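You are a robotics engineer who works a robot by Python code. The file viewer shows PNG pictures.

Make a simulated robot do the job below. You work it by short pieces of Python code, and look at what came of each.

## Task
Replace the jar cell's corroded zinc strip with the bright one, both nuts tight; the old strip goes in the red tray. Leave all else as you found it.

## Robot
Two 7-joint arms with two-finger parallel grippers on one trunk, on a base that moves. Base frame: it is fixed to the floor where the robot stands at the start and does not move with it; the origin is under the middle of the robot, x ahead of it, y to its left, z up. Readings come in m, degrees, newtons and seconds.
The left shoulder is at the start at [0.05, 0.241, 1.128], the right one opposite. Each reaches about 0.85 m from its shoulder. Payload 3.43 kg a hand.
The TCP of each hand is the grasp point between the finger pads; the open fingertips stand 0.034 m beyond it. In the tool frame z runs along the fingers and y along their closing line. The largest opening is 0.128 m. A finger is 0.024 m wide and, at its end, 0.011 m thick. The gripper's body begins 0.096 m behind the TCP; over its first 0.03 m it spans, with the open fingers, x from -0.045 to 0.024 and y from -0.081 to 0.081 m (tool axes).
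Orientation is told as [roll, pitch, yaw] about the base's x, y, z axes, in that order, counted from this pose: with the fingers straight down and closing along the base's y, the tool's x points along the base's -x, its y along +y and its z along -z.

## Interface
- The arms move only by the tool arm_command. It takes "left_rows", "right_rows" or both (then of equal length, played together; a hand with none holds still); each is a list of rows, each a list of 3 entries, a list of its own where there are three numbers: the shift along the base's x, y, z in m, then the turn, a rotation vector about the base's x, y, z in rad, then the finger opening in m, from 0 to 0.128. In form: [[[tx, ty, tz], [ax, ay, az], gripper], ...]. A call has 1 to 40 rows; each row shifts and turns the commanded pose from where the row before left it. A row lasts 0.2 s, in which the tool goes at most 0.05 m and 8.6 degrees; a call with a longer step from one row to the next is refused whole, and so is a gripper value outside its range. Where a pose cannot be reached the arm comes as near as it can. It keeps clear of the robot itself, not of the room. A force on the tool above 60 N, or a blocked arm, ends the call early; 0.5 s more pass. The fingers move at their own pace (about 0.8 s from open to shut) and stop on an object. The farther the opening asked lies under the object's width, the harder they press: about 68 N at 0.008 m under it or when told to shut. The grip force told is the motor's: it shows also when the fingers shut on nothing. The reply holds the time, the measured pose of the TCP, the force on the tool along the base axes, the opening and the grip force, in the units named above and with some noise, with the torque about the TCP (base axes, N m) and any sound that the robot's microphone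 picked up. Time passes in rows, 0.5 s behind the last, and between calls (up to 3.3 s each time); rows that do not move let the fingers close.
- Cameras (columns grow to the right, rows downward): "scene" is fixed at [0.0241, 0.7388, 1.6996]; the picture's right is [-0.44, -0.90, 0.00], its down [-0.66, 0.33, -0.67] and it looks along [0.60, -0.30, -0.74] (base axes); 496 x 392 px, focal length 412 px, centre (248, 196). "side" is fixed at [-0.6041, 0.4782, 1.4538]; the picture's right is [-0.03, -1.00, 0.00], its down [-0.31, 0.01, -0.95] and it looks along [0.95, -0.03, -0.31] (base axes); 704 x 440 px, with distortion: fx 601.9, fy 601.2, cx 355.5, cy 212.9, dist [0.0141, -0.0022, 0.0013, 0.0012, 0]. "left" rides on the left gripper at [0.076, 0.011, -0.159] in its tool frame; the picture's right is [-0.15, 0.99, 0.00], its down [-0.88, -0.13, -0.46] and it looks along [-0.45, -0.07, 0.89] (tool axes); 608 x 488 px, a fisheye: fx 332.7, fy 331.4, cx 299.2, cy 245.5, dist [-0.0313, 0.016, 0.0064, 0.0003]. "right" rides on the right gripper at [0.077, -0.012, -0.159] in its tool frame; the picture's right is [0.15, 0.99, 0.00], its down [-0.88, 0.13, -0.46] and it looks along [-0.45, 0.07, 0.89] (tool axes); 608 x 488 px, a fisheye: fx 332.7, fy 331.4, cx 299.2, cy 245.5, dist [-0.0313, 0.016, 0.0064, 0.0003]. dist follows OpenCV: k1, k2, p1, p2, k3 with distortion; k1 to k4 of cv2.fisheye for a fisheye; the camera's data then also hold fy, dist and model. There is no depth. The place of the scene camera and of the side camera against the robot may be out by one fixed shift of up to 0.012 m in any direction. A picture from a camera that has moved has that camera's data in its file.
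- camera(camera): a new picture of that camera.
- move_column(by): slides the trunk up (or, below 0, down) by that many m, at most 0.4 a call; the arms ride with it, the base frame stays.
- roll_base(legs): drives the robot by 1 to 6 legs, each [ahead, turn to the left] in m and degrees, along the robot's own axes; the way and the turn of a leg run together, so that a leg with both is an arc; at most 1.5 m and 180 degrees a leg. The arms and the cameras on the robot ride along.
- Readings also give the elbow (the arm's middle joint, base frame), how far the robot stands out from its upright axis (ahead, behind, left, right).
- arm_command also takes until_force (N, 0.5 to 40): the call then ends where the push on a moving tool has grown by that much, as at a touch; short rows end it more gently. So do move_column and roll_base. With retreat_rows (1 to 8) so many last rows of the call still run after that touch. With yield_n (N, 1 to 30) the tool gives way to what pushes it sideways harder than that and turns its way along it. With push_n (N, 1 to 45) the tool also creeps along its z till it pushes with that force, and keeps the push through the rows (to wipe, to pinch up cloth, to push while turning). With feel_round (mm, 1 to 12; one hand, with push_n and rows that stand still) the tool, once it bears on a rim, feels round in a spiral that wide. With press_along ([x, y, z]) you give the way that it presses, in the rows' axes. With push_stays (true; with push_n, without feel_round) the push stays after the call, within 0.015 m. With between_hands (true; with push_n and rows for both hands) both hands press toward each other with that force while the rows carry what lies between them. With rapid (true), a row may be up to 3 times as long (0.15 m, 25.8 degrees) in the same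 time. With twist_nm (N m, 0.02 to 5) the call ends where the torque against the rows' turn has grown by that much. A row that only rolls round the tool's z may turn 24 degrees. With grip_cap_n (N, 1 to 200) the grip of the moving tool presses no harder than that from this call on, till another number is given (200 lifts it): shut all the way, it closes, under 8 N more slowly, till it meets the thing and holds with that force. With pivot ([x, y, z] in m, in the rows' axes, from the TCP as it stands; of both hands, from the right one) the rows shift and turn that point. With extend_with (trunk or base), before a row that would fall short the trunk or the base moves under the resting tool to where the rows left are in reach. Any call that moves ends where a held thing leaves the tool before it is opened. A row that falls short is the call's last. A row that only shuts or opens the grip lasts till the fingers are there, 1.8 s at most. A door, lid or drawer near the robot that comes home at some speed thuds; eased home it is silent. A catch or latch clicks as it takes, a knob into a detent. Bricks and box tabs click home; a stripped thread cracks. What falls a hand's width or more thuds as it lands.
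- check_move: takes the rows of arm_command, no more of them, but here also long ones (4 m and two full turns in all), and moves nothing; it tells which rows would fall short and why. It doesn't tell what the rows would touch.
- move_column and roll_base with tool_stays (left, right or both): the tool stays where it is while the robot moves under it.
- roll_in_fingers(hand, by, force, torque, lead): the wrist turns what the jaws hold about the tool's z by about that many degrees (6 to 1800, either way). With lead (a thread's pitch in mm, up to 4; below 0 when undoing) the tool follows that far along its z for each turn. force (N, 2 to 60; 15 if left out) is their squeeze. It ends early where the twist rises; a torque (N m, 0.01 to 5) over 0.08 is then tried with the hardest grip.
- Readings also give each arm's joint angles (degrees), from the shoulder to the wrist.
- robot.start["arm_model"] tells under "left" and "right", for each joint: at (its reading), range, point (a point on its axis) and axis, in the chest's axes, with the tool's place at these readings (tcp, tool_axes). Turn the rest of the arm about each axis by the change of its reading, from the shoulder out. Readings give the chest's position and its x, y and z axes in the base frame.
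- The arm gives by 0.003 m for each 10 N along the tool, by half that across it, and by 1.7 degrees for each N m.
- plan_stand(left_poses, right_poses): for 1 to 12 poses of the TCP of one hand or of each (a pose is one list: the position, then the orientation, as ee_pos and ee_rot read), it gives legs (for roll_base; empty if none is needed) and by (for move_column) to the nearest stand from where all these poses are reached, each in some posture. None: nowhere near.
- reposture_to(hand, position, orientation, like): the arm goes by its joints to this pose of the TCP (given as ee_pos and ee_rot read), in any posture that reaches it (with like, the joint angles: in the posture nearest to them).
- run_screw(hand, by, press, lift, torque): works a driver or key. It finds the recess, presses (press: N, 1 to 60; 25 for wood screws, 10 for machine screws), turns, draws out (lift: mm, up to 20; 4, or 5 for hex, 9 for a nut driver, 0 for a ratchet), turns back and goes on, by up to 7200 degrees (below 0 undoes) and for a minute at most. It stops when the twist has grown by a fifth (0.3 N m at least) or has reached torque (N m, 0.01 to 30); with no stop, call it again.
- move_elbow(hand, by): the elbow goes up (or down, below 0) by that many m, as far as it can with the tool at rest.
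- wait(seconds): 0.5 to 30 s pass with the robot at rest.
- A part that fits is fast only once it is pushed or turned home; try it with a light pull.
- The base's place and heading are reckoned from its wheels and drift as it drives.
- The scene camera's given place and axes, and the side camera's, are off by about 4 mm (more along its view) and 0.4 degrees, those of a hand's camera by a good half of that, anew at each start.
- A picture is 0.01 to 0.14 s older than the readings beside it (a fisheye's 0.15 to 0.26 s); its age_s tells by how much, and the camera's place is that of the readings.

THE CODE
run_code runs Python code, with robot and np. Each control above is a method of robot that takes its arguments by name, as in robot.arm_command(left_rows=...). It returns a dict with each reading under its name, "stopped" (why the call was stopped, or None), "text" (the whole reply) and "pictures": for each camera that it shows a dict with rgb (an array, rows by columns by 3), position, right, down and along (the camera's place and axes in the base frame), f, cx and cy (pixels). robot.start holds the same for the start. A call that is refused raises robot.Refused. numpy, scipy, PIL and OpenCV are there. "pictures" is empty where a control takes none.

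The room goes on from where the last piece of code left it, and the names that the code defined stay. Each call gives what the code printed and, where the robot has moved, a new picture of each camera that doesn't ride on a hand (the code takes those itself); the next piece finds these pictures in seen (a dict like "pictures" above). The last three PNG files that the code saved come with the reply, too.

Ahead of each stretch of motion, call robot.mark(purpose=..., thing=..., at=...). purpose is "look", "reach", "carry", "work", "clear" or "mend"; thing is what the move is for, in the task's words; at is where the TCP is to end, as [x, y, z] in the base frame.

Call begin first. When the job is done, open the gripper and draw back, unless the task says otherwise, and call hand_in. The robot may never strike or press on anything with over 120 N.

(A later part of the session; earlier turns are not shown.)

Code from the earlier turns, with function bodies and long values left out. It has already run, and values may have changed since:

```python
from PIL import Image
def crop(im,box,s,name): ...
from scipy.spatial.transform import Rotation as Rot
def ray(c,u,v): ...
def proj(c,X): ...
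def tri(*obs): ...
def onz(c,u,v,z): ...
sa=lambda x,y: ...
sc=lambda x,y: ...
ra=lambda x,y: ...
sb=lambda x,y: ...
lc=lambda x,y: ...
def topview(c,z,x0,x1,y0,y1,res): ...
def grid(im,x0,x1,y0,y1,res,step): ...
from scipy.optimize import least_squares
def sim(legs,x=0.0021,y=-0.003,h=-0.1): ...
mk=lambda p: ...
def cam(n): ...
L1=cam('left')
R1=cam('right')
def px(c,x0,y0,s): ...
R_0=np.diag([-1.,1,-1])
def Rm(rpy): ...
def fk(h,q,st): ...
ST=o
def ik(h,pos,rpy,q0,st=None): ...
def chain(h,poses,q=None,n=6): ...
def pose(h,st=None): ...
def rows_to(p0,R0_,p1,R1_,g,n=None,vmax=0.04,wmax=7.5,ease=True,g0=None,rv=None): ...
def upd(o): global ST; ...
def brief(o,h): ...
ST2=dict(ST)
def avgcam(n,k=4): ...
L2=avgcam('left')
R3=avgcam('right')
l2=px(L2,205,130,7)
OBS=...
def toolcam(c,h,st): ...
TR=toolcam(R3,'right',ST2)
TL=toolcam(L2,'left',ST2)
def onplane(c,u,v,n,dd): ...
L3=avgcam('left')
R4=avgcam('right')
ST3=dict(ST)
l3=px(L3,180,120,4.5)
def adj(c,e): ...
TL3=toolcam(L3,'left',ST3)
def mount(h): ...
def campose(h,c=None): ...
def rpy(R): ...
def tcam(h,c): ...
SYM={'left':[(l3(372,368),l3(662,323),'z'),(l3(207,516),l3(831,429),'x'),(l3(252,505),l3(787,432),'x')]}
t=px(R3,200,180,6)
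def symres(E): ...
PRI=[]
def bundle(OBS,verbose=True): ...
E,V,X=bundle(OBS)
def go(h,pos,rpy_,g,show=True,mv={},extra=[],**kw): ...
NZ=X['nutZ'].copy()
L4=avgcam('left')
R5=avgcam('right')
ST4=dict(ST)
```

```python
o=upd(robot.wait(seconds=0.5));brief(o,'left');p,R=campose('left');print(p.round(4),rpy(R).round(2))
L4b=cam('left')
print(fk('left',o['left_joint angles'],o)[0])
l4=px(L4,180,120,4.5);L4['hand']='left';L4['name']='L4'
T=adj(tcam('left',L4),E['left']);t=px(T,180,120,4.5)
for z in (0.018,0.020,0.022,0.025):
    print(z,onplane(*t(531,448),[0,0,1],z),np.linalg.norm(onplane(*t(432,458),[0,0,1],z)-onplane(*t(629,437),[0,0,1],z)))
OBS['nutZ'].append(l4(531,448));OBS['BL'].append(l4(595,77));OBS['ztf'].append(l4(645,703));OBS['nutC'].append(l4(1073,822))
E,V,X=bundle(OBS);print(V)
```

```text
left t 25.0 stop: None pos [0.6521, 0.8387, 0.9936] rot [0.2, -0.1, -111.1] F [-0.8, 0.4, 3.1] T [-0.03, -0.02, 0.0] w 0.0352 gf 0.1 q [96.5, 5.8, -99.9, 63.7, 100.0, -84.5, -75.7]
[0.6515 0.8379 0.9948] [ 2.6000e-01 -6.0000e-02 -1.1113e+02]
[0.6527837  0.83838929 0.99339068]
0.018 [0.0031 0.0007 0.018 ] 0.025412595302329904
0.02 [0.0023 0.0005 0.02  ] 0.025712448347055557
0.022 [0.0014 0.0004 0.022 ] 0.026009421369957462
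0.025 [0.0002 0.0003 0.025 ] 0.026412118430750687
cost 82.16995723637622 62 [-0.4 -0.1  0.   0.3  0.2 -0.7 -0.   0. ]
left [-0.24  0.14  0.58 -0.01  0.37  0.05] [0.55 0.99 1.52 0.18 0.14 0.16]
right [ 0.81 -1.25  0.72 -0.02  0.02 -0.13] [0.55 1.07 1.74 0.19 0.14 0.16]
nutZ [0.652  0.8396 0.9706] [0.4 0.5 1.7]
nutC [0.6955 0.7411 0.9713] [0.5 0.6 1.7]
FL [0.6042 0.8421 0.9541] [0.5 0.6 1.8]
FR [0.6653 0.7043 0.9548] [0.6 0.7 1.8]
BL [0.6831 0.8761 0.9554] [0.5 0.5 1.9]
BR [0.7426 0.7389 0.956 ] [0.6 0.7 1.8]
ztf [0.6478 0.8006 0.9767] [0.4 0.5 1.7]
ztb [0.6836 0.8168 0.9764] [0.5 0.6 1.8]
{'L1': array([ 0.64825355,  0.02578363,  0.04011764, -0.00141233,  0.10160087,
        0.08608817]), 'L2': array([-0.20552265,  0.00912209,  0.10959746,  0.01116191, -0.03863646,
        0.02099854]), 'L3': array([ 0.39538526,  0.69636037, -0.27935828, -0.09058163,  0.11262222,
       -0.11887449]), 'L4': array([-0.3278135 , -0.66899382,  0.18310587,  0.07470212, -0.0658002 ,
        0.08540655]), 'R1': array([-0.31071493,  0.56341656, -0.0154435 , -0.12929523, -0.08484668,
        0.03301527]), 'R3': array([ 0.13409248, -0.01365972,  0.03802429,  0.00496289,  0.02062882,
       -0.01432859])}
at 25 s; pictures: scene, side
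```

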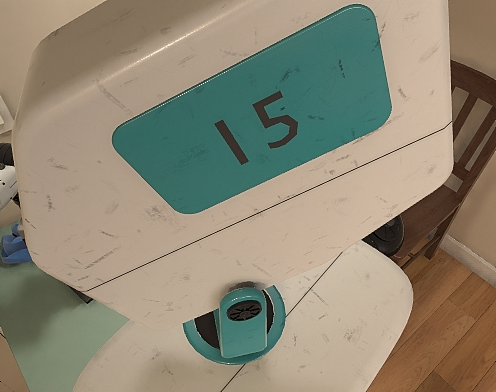

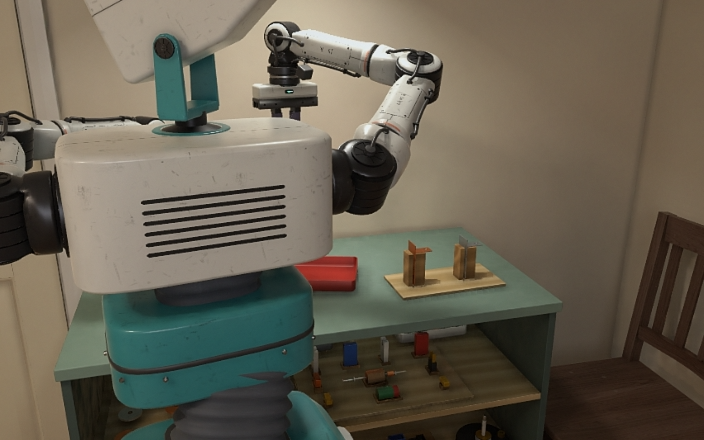

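```python
def eecam(c,h,st,w=1.0):
    p,R=pose(h,st);t,A=mount(h);d=dict(c);d['position']=w*(p+R@t)+(1-w)*np.array(c['position'])
    for a,v in zip(('right','down','along'),(R@A).T): d[a]=w*v+(1-w)*np.array(c[a])
    return d
STS={'L2':ST2,'L3':ST3,'L4':ST4,'R3':ST2,'L1':{'left_ee_pos':[0.3786,1.1909,1.2638],'left_ee_rot':[0.1,0,21.7]},'R1':{'right_ee_pos':[0.526,0.8693,1.2727],'right_ee_rot':[0,-.2,21.6]}}
for w in (1.0,0.5):
    O2={k:[(eecam(o[0],o[0]['hand'],STS[o[0]['name']],w),)+tuple(o[1:]) for o in v] for k,v in OBS.items()}
    E2,V2,X2=bundle(O2);print({k:v.round(2) for k,v in V2.items()})
for c,st in ((R3,ST2),(R4,ST3),(R5,ST4)): print(campose('right',c)[0].round(4),st['right_ee_pos'],st['chest position'],st['robot x, y, heading'])
```

```text
cost 66.71091481122207 62 [-0.6 -0.4  0.2  0.4 -0.   0.3  0.   0.1]
left [0.34 0.88 0.06 0.08 0.2  0.02] [0.54 0.99 1.53 0.18 0.14 0.16]
right [ 0.73 -1.12  0.53  0.27  0.06 -0.18] [0.55 1.07 1.74 0.18 0.14 0.16]
nutZ [0.6525 0.8384 0.9697] [0.4 0.5 1.7]
nutC [0.6962 0.7396 0.9705] [0.5 0.6 1.7]
FL [0.6046 0.8409 0.9532] [0.5 0.6 1.8]
FR [0.6659 0.7028 0.954 ] [0.6 0.7 1.8]
BL [0.6836 0.875  0.9542] [0.5 0.5 1.9]
BR [0.7435 0.7375 0.955 ] [0.6 0.7 1.8]
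ztf [0.6483 0.7993 0.976 ] [0.4 0.5 1.7]
ztb [0.6842 0.8156 0.9755] [0.5 0.6 1.8]
{'L1': array([ 0.5 , -0.11, -0.1 ,  0.03,  0.03,  0.08]), 'L2': array([-0.05,  0.2 ,  0.1 , -0.03, -0.01,  0.02]), 'L3': array([-0.26, -0.32, -0.33,  0.05,  0.02, -0.13]), 'L4': array([ 0.24,  0.28,  0.27, -0.03, -0.  ,  0.09]), 'R1': array([-0.33,  0.05, -0.14,  0.01, -0.09,  0.06]), 'R3': array([ 0.15, -0.11,  0.03,  0.03,  0.03, -0.02])}
cost 65.87016159681923 62 [-0.5 -0.2  0.1  0.4  0.1 -0.2  0.   0.1]
left [0.05 0.51 0.33 0.03 0.28 0.03] [0.55 0.99 1.53 0.18 0.14 0.16]
right [ 0.77 -1.19  0.63  0.13  0.04 -0.15] [0.55 1.07 1.74 0.18 0.14 0.16]
nutZ [0.6523 0.839  0.9702] [0.4 0.5 1.7]
nutC [0.6958 0.7403 0.9709] [0.5 0.6 1.7]
FL [0.6044 0.8415 0.9537] [0.5 0.6 1.8]
FR [0.6656 0.7035 0.9544] [0.6 0.7 1.8]
BL [0.6834 0.8755 0.9548] [0.5 0.5 1.9]
BR [0.743  0.7382 0.9555] [0.6 0.7 1.8]
ztf [0.6481 0.8    0.9763] [0.4 0.5 1.7]
ztb [0.6839 0.8162 0.9759] [0.5 0.6 1.8]
{'L1': array([ 0.57, -0.04, -0.03,  0.02,  0.06,  0.08]), 'L2': array([-0.13,  0.11,  0.1 , -0.01, -0.02,  0.02]), 'L3': array([ 0.07,  0.19, -0.3 , -0.02,  0.07, -0.13]), 'L4': array([-0.04, -0.19,  0.22,  0.02, -0.03,  0.09]), 'R1': array([-0.32,  0.31, -0.08, -0.06, -0.09,  0.05]), 'R3': array([ 0.14, -0.06,  0.03,  0.02,  0.02, -0.02])}
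[0.6883 0.5605 1.1773] [0.6897, 0.5592, 1.1786] [0.1552, 0.6283, 1.2235] [0.1573, 0.6318, 21.4]
[0.6883 0.5604 1.1773] [0.6897, 0.5591, 1.1786] [0.1566, 0.6282, 1.2218] [0.1573, 0.6318, 21.4]
[0.6882 0.5604 1.1774] [0.6896, 0.5591, 1.1787] [0.1565, 0.6282, 1.2221] [0.1573, 0.6318, 21.4]
at 25 s; pictures: none, as the robot has not moved
```

```python
E=E2;X=X2
robot.mark(purpose='work',thing='zinc nut',at=[0.6525,0.8392,0.9965])
o=upd(robot.arm_command(left_rows=[[[0.0006,0.0008,0.0035],[0,0,0],0.035]]));brief(o,'left')
o=upd(robot.roll_in_fingers(hand='left',by=-90,force=25,lead=-1.0));brief(o,'left')
def snapL(name='a.png',name2='b.png'):
    a=avgcam('left');b=avgcam('right')
    crop(a['rgb'],(180,120,460,320),4.5,name);crop(b['rgb'],(380,190,608,370),5,name2);return a,b
L5,R6=snapL();ST5=dict(ST)
```

```text
left t 25.5 stop: None pos [0.6525, 0.8391, 0.9967] rot [0.2, -0.1, -111.1] F [0.4, -0.3, -0.1] T [-0.02, 0.03, -0.02] w 0.0352 gf 0.1 q [96.6, 5.8, -99.8, 63.5, 100.1, -84.8, -75.9]
   > left joints allow a turn about the tool's z of: [90.0, -250.0]
left t 35.7 stop: None pos [0.6513, 0.8395, 0.9954] rot [-0.1, -0.2, -21.7] F [0.9, 0.1, 0.5] T [-0.02, 0.01, -0.03] w 0.0386 gf 0.0 q [81.6, 5.0, -73.1, 63.7, 75.2, -100.4, 12.8]
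   > fingers rolled: -90.0
   > strokes: 3
at 36 s; pictures: scene, side, a.png, b.png
```

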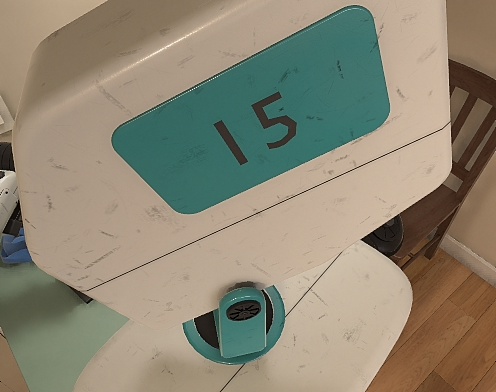

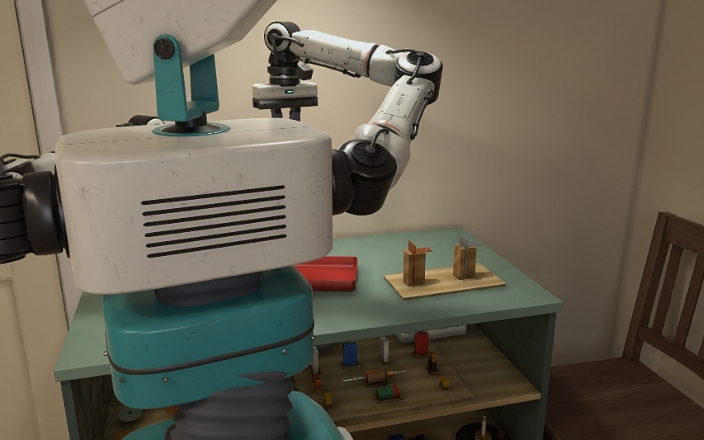

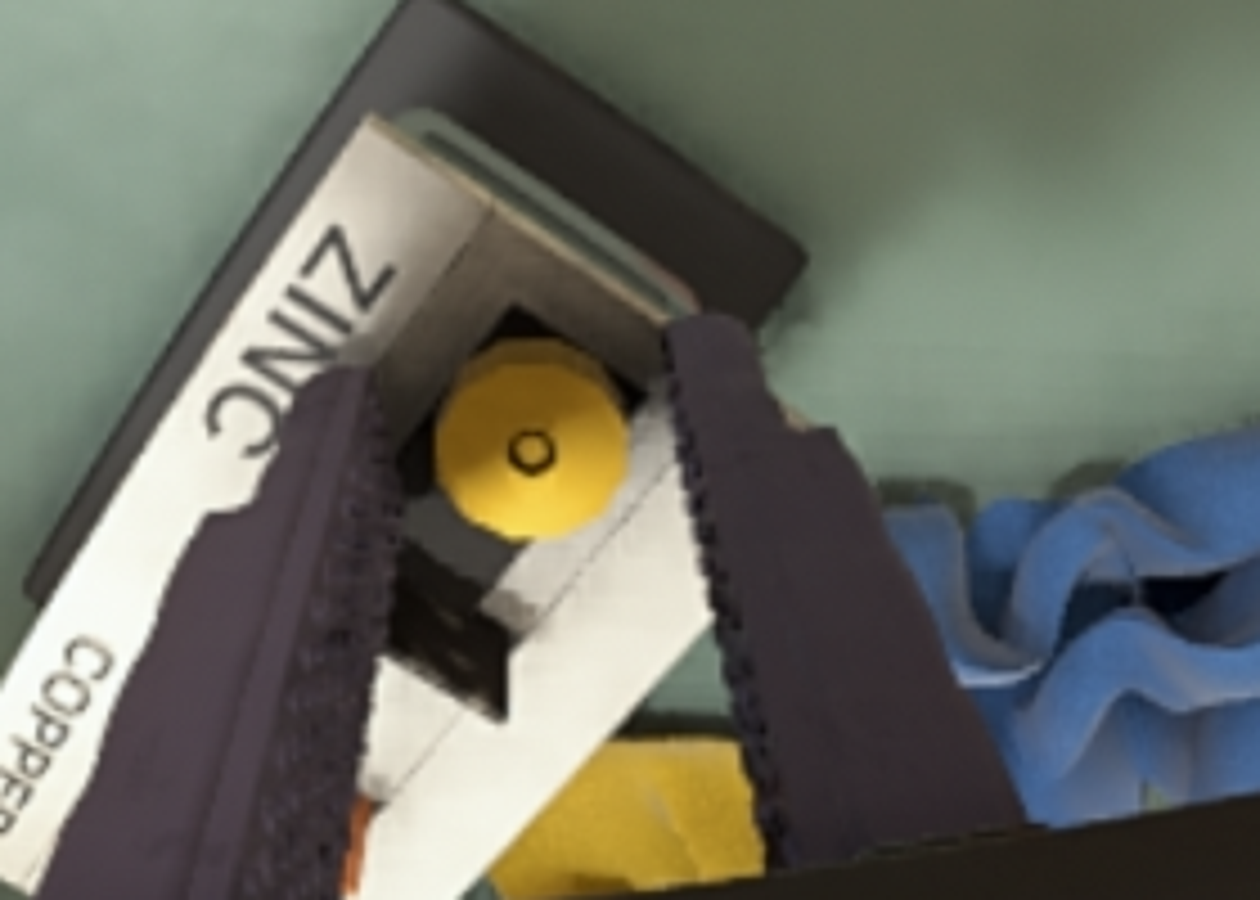

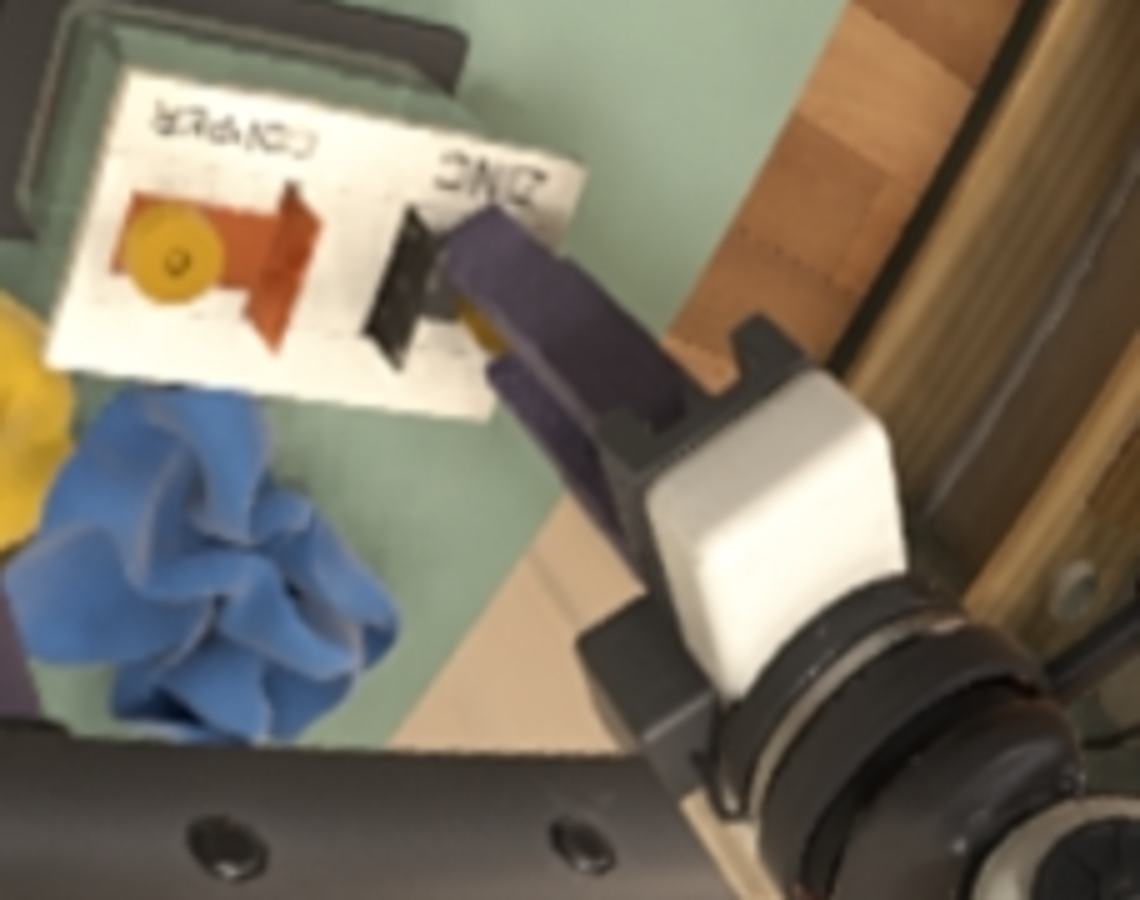

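```python
o=upd(robot.roll_in_fingers(hand='left',by=-720,force=15,lead=-1.0));brief(o,'left');print(o['left_elbow'],campose('left')[0])
L6,R7=snapL();ST6=dict(ST)
```

```text
left t 69.1 stop: None pos [0.6532, 0.8382, 0.9997] rot [0.2, -1.0, -21.5] F [-0.1, 0.1, -0.5] T [0.0, 0.01, -0.03] w 0.0381 gf 0.0 q [75.4, 2.7, -61.3, 64.7, 63.5, -106.8, 11.0]
   > fingers rolled: -720.0
   > strokes: 6
[0.3953, 0.9813, 1.1557] [0.6515651  0.84063503 0.99889502]
at 69 s; pictures: scene, side, a.png, b.png
```

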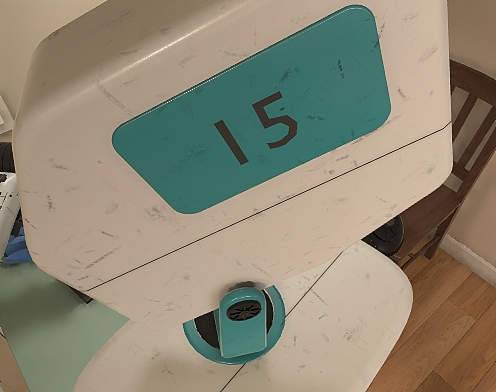

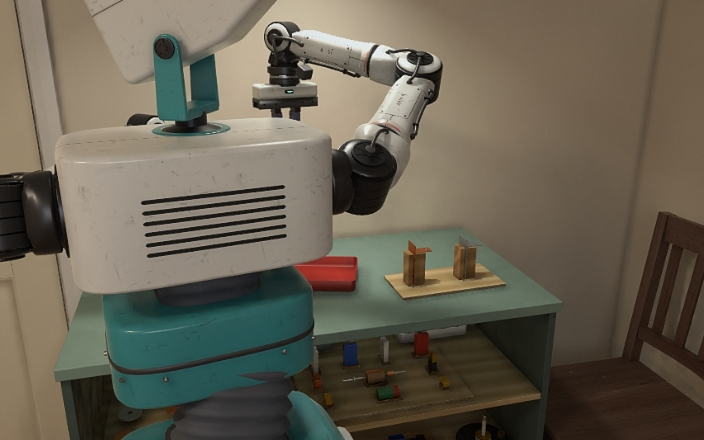

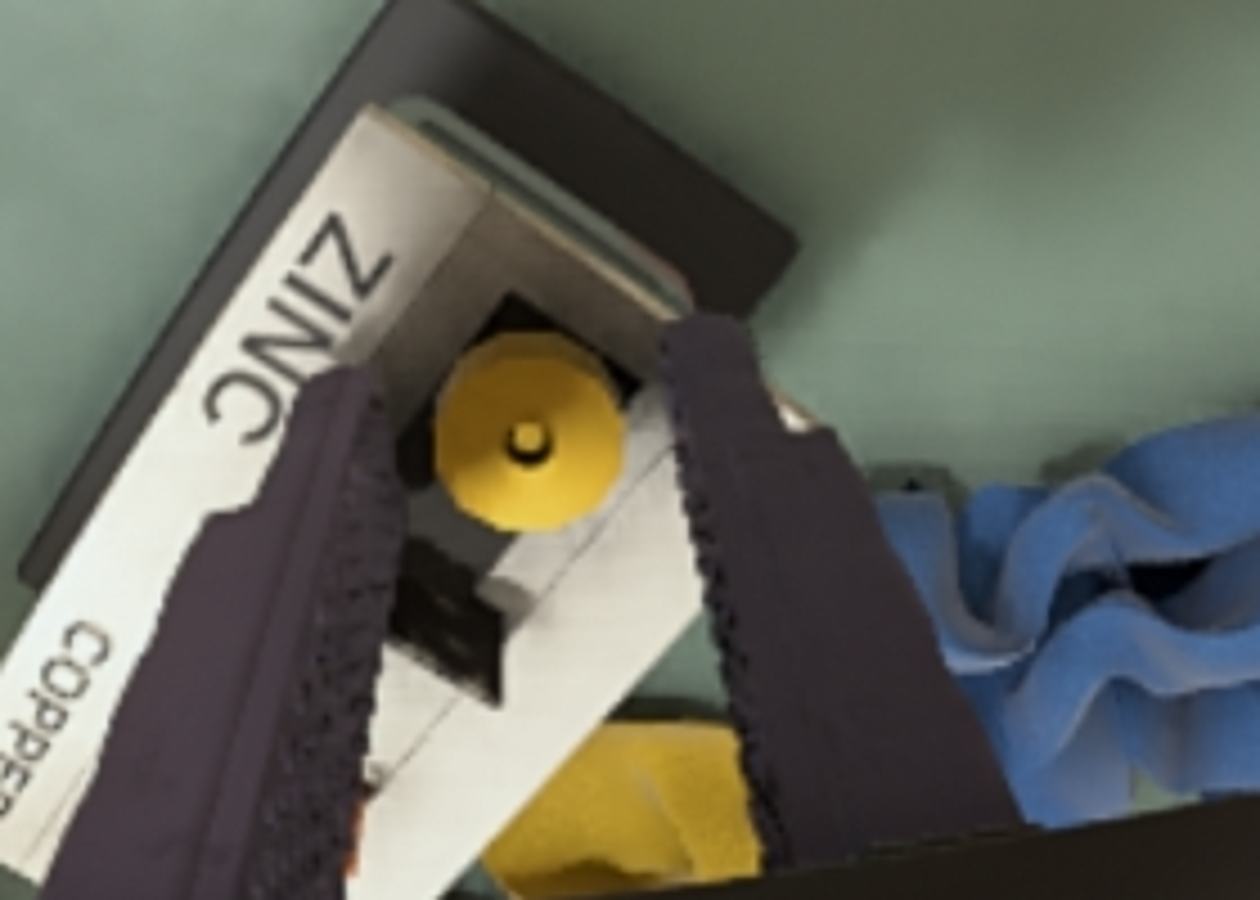

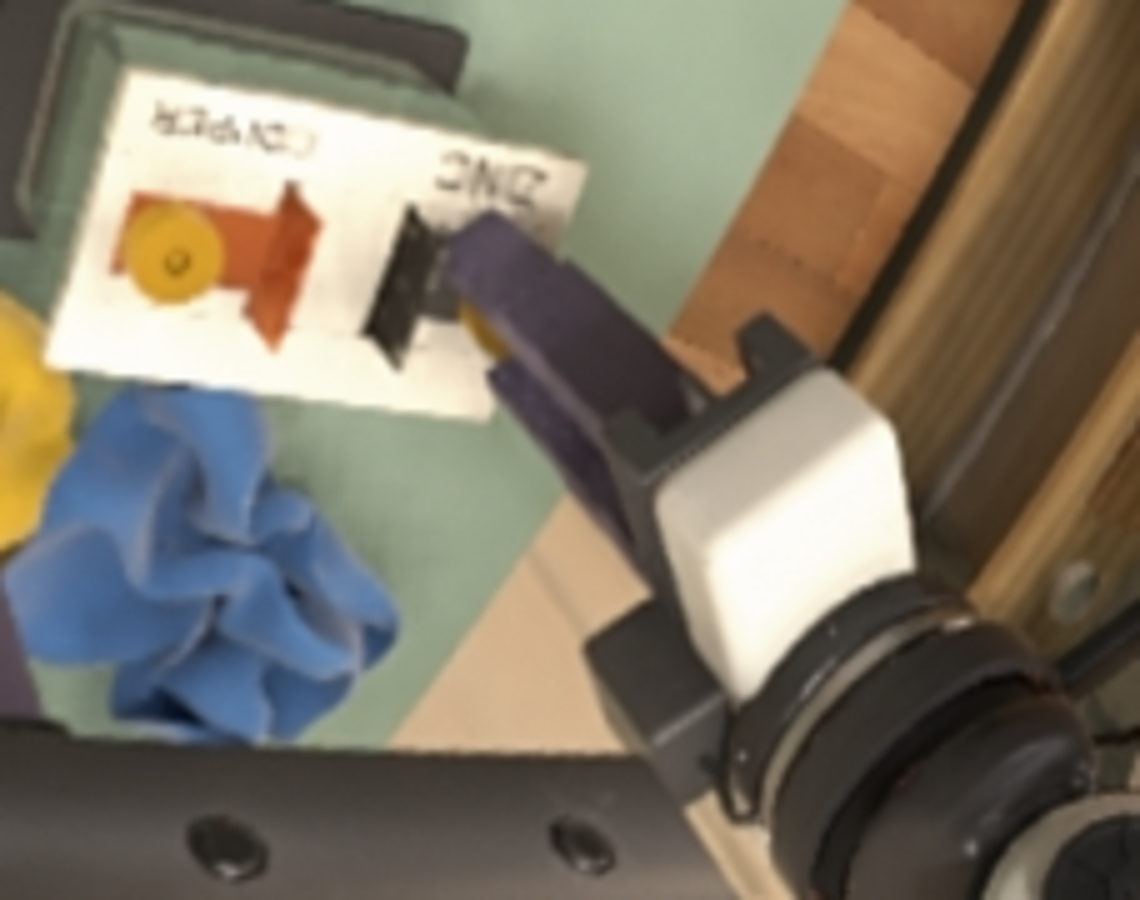

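```python
def square(h,g,shift=[0,0,0],tipz=0.028):
    p,R=pose(h);rv=Rot.from_matrix(Rm([0,0,rpy(R)[2]])@R.T).as_rotvec()
    return upd(robot.arm_command(**{h+'_rows':[[list(shift),rv.tolist(),g]]},pivot=(R[:,2]*tipz).tolist()))
o=square('left',0.034,[0,0,-0.001]);brief(o,'left')
o=upd(robot.roll_in_fingers(hand='left',by=-1800,force=15,lead=-0.8));brief(o,'left');print(o['left_elbow'],campose('left')[0])
L7,R8=snapL();ST7=dict(ST)
```

```text
left t 69.9 stop: None pos [0.6527, 0.84, 0.9993] rot [-0.3, 0.1, -21.4] F [0.2, 0.1, 0.4] T [0.0, -0.02, -0.02] w 0.0342 gf 0.1 q [76.8, 2.4, -63.4, 62.6, 65.9, -106.1, 10.7]
   > left joints allow a turn about the tool's z of: [180.0, -160.0]
left t 99.8 stop: it has come off its thread and is still held pos [0.653, 0.8396, 1.0049] rot [0.3, 0.5, 119.4] F [0.7, 0.1, 0.4] T [-0.01, 0.0, -0.02] w 0.0239 gf 17.5 q [69.0, -3.4, -45.5, 63.1, 46.9, -115.5, 145.5]
   > fingers rolled: -680.0
   > strokes: 5
   > stopped: it has come off its thread and is still held
[0.3975, 0.9521, 1.1239] [0.65234202 0.83923617 1.00471343]
at 100 s; pictures: scene, side, a.png, b.png
```

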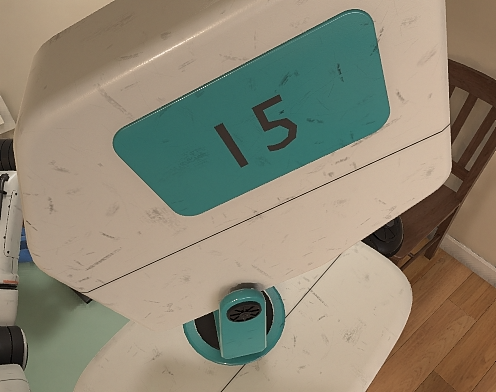

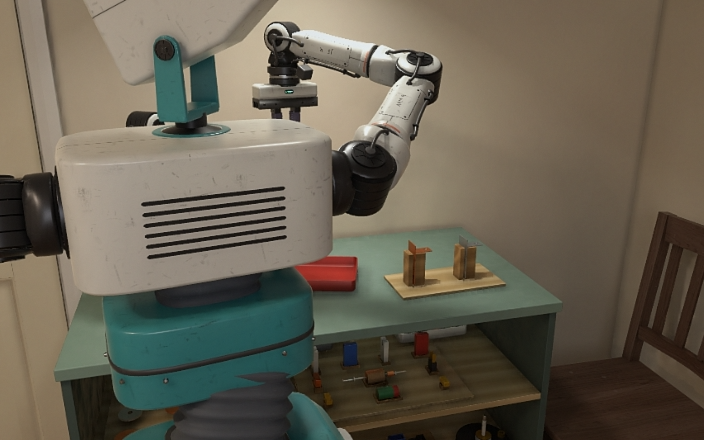

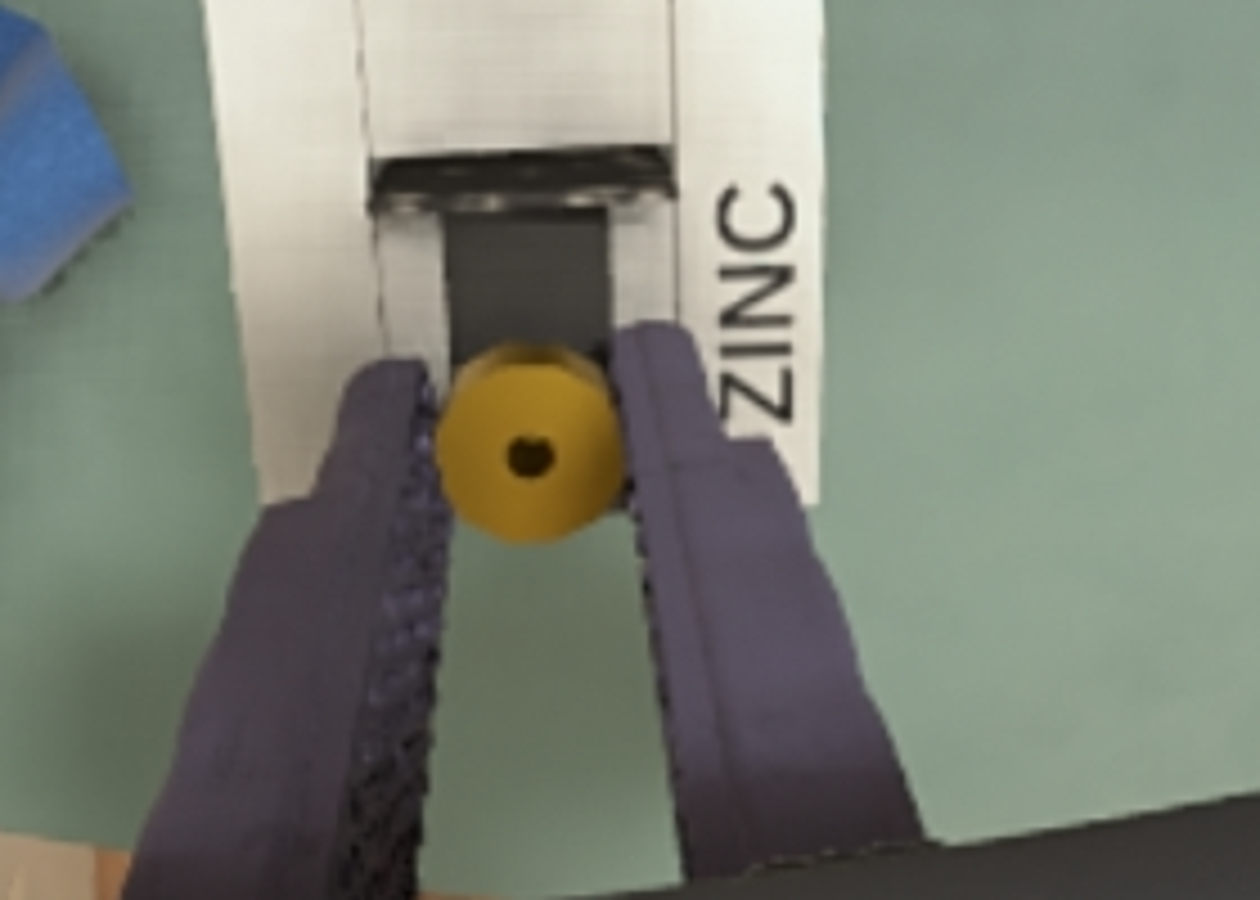

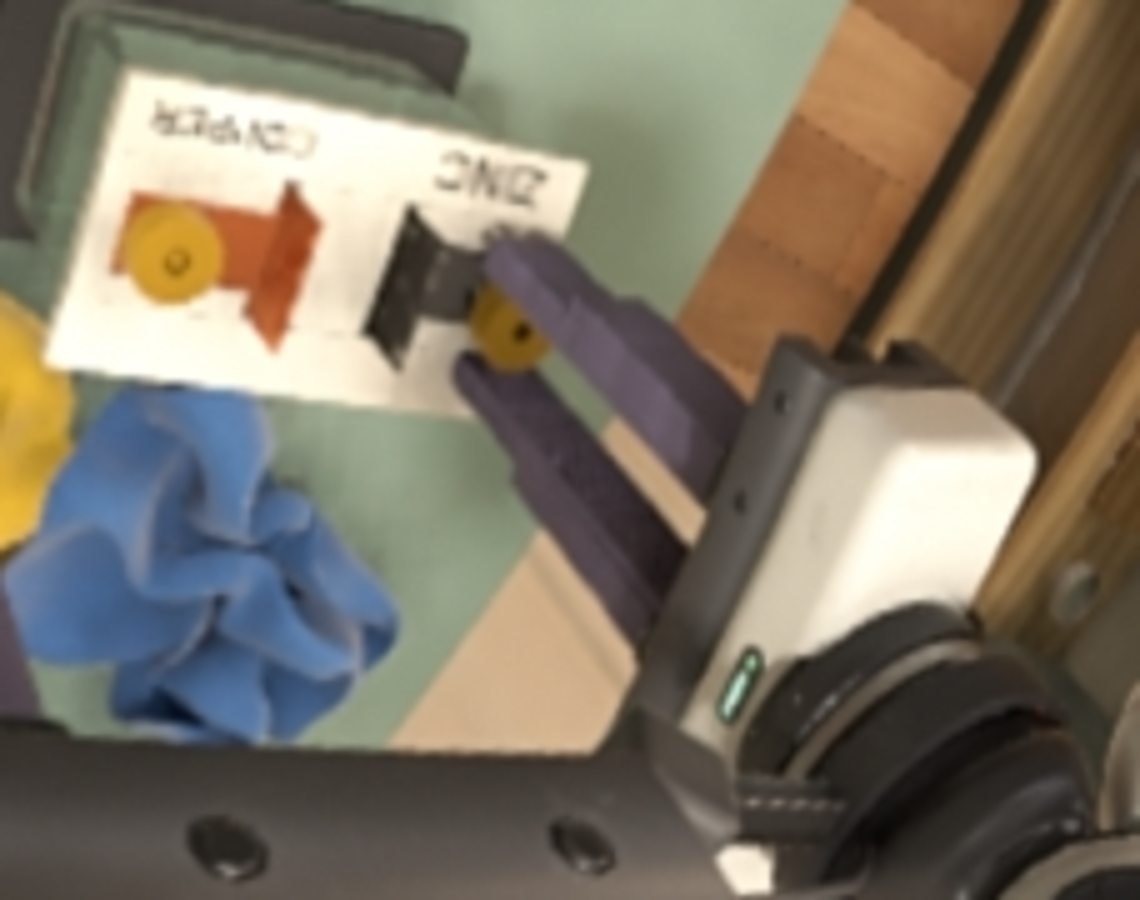

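```python
ax=(X['FL']-X['FR']+X['BL']-X['BR']);YC=np.degrees(np.arctan2(-ax[0],ax[1]));print(YC)
UL=np.array([-np.sin(np.radians(YC)),np.cos(np.radians(YC)),0]);UF=np.array([UL[1],-UL[0],0]);UZ=np.array([0,0,1.])
TAB=(X['ztf']+X['ztb'])/2
NUTOFF=(np.array(ST['left_ee_pos']),np.array(ST['left_ee_rot']))
pL,RL=pose('left')
up=[[[0,0,0.004],[0,0,0],0.018]]*5
pw=TAB+0.165*UL;pw[2]=1.03
Rw=Rot.from_rotvec(-UF*np.radians(45)).as_matrix()@Rm([0,0,YC+82]);print(Rw[:,2],rpy(Rw))
rl=[[[0,0,0.008],[0,0,0],0.018]]+rows_to(pL+[0,0,0.028],RL,pw,Rw,0.018,n=10)+[[[0,0,0],[0,0,0],0.018]]*4
hov=[TAB[0],TAB[1],1.045]
rr=[[[0,0,0],[0,0,0],0.022]]*4+rows_to(*pose('right'),hov,Rm([0,0,YC]),0.022,n=11)
print(robot.check_move(left_rows=up+rl,right_rows=[[[0,0,0],[0,0,0],0.022]]*5+rr)['text'])
```

```text
23.707157654917758
[ 0.28430088 -0.64743572 -0.70710678] [ -7.92313806  44.44507997 102.46584476]
every row is in reach
at 100 s; pictures: scene, side
```

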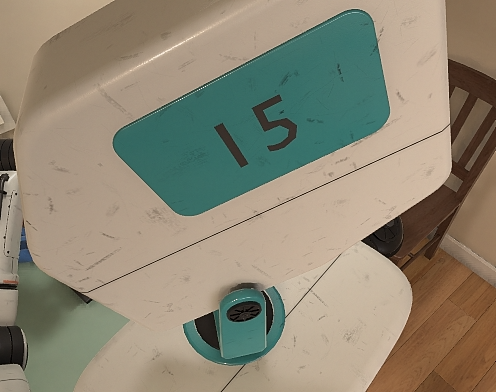

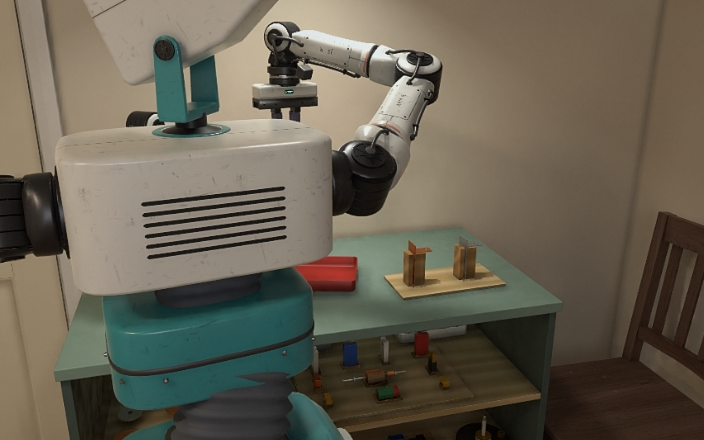

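```python
robot.mark(purpose='carry',thing='zinc nut',at=pw.round(3).tolist())
o=upd(robot.arm_command(left_rows=up,grip_cap_n=20,until_force=6));brief(o,'left')
assert o['stopped'] is None
o=upd(robot.arm_command(left_rows=rl[:11]));brief(o,'left')
assert o['stopped'] is None
L8=avgcam('left');R9=avgcam('right');ST8=dict(ST)
robot.mark(purpose='reach',thing='corroded zinc strip',at=[float(TAB[0]),float(TAB[1]),0.996])
go('right',hov,[0,0,YC],0.022)
L9=avgcam('left');R10=avgcam('right');ST9=dict(ST)
Image.fromarray(np.hstack([L9['rgb'],R10['rgb']])).save('a.png')
crop(R10['rgb'],(170,110,410,280),5,'b.png')
crop(L8['rgb'],(210,10,410,190),6,'c.png')
```

```text
left t 101.2 stop: stopped in row 5 (left hand): the held thing left the tool; the commanded pose is now the measured one pos [0.6529, 0.8398, 1.0223] rot [0.2, 0.5, 119.4] F [0.0, 0.7, -0.2] T [-0.02, 0.0, -0.03] w 0.0184 gf 0.1 q [72.5, -2.1, -49.0, 63.0, 52.5, -115.0, 147.7]
   > left joints allow a turn about the tool's z of: [320.0, -20.0]
   > stopped in row 5 (left hand): the held thing left the tool; the commanded pose is now the measured one
Traceback (most recent call last):
  File "code21", line 4, in <module>
    assert o['stopped'] is None
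           ^^^^^^^^^^^^^^^^^^^^
AssertionError
at 101 s; pictures: scene, side
```

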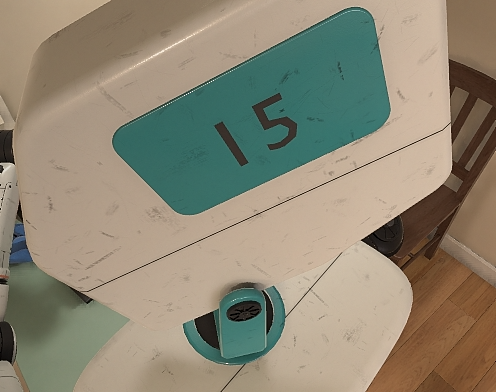

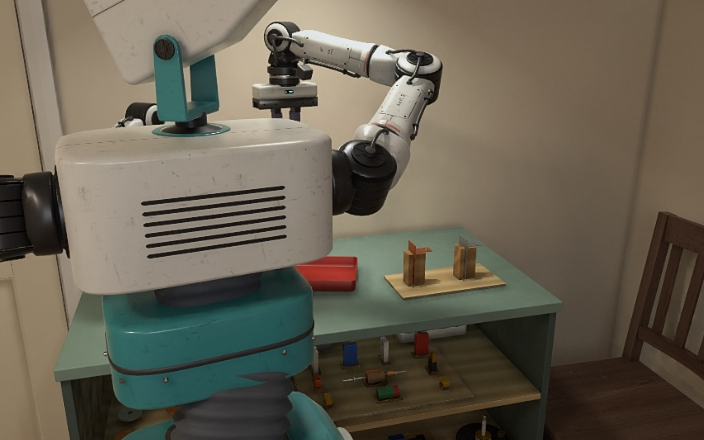

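```python
L8,R9=snapL();ST8=dict(ST)
Image.fromarray(np.hstack([L8['rgb'],R9['rgb']])).save('c.png')
```

```text
at 101 s; pictures: a.png, b.png, c.png
```

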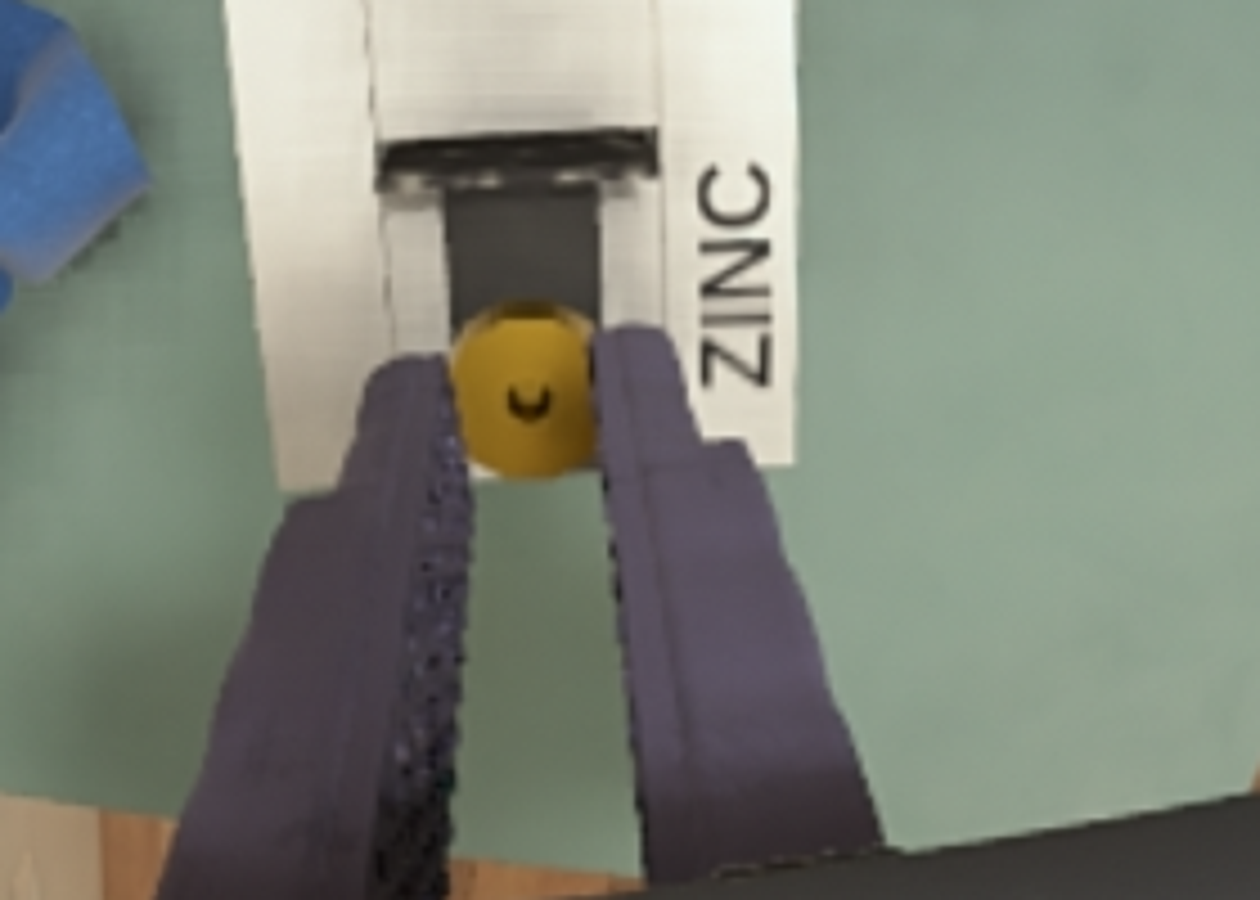

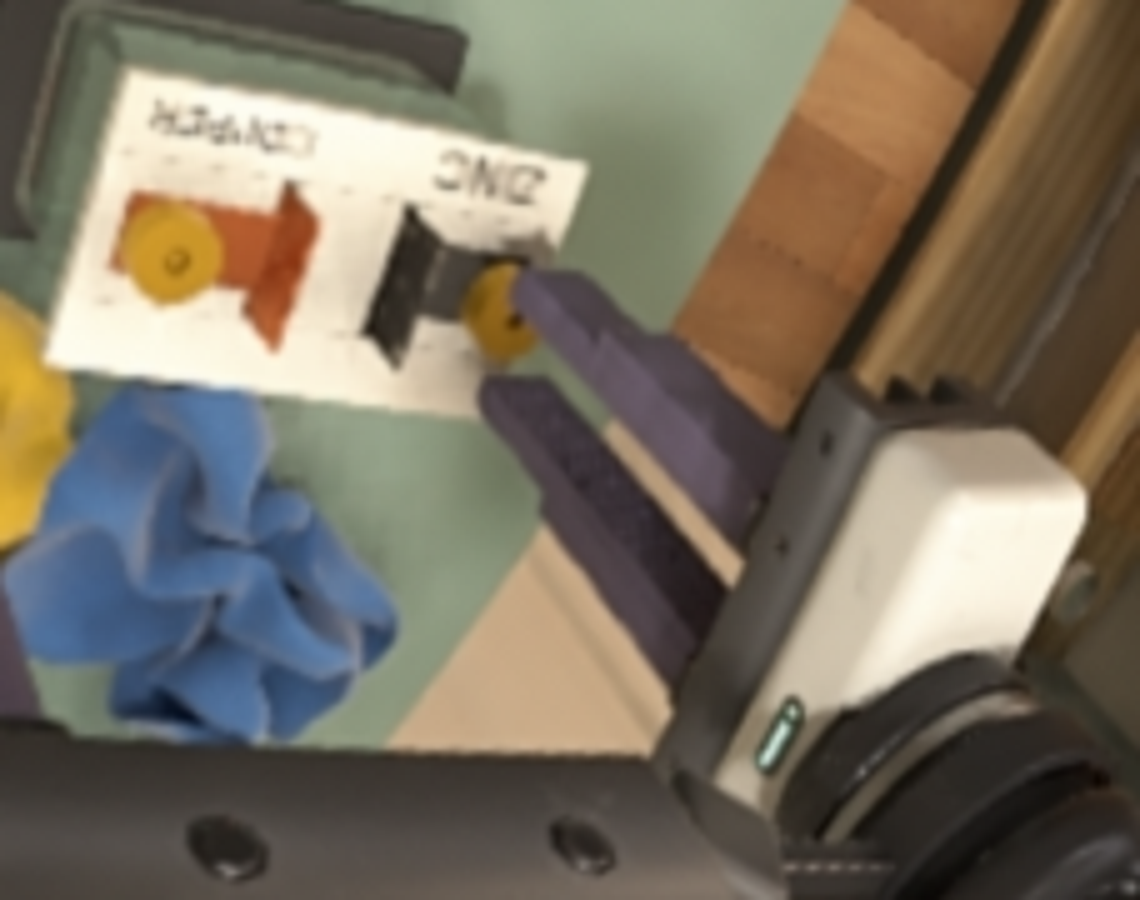

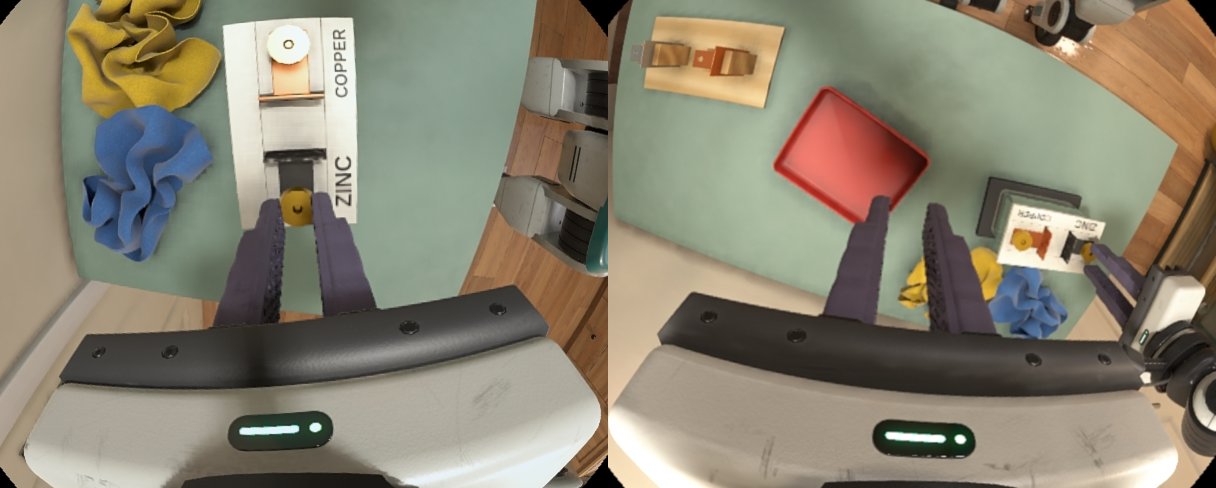

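```python
ims=[]
for c,(u,v) in [(L4,(531,448)),(L5,(532,452)),(L6,(530,444)),(L7,(531,457)),(L8,(530,400))]:
    u=int(180+u/4.5);v=int(120+v/4.5)
    ims.append(np.array(Image.fromarray(c['rgb']).crop((u-28,v-36,u+28,v+26)).resize((56*8,62*8),Image.BICUBIC)))
Image.fromarray(np.vstack([np.hstack(ims[:3]),np.hstack(ims[3:]+[ims[0]*0])])).save('a.png')
ims=[np.array(Image.fromarray(c['rgb']).crop((460,232,500,272)).resize((400,400),Image.BICUBIC)) for c in (R3,R5,R6,R7,R8,R9)]
Image.fromarray(np.vstack([np.hstack(ims[:3]),np.hstack(ims[3:])])).save('b.png')
```

```text
at 101 s; pictures: a.png, b.png
```

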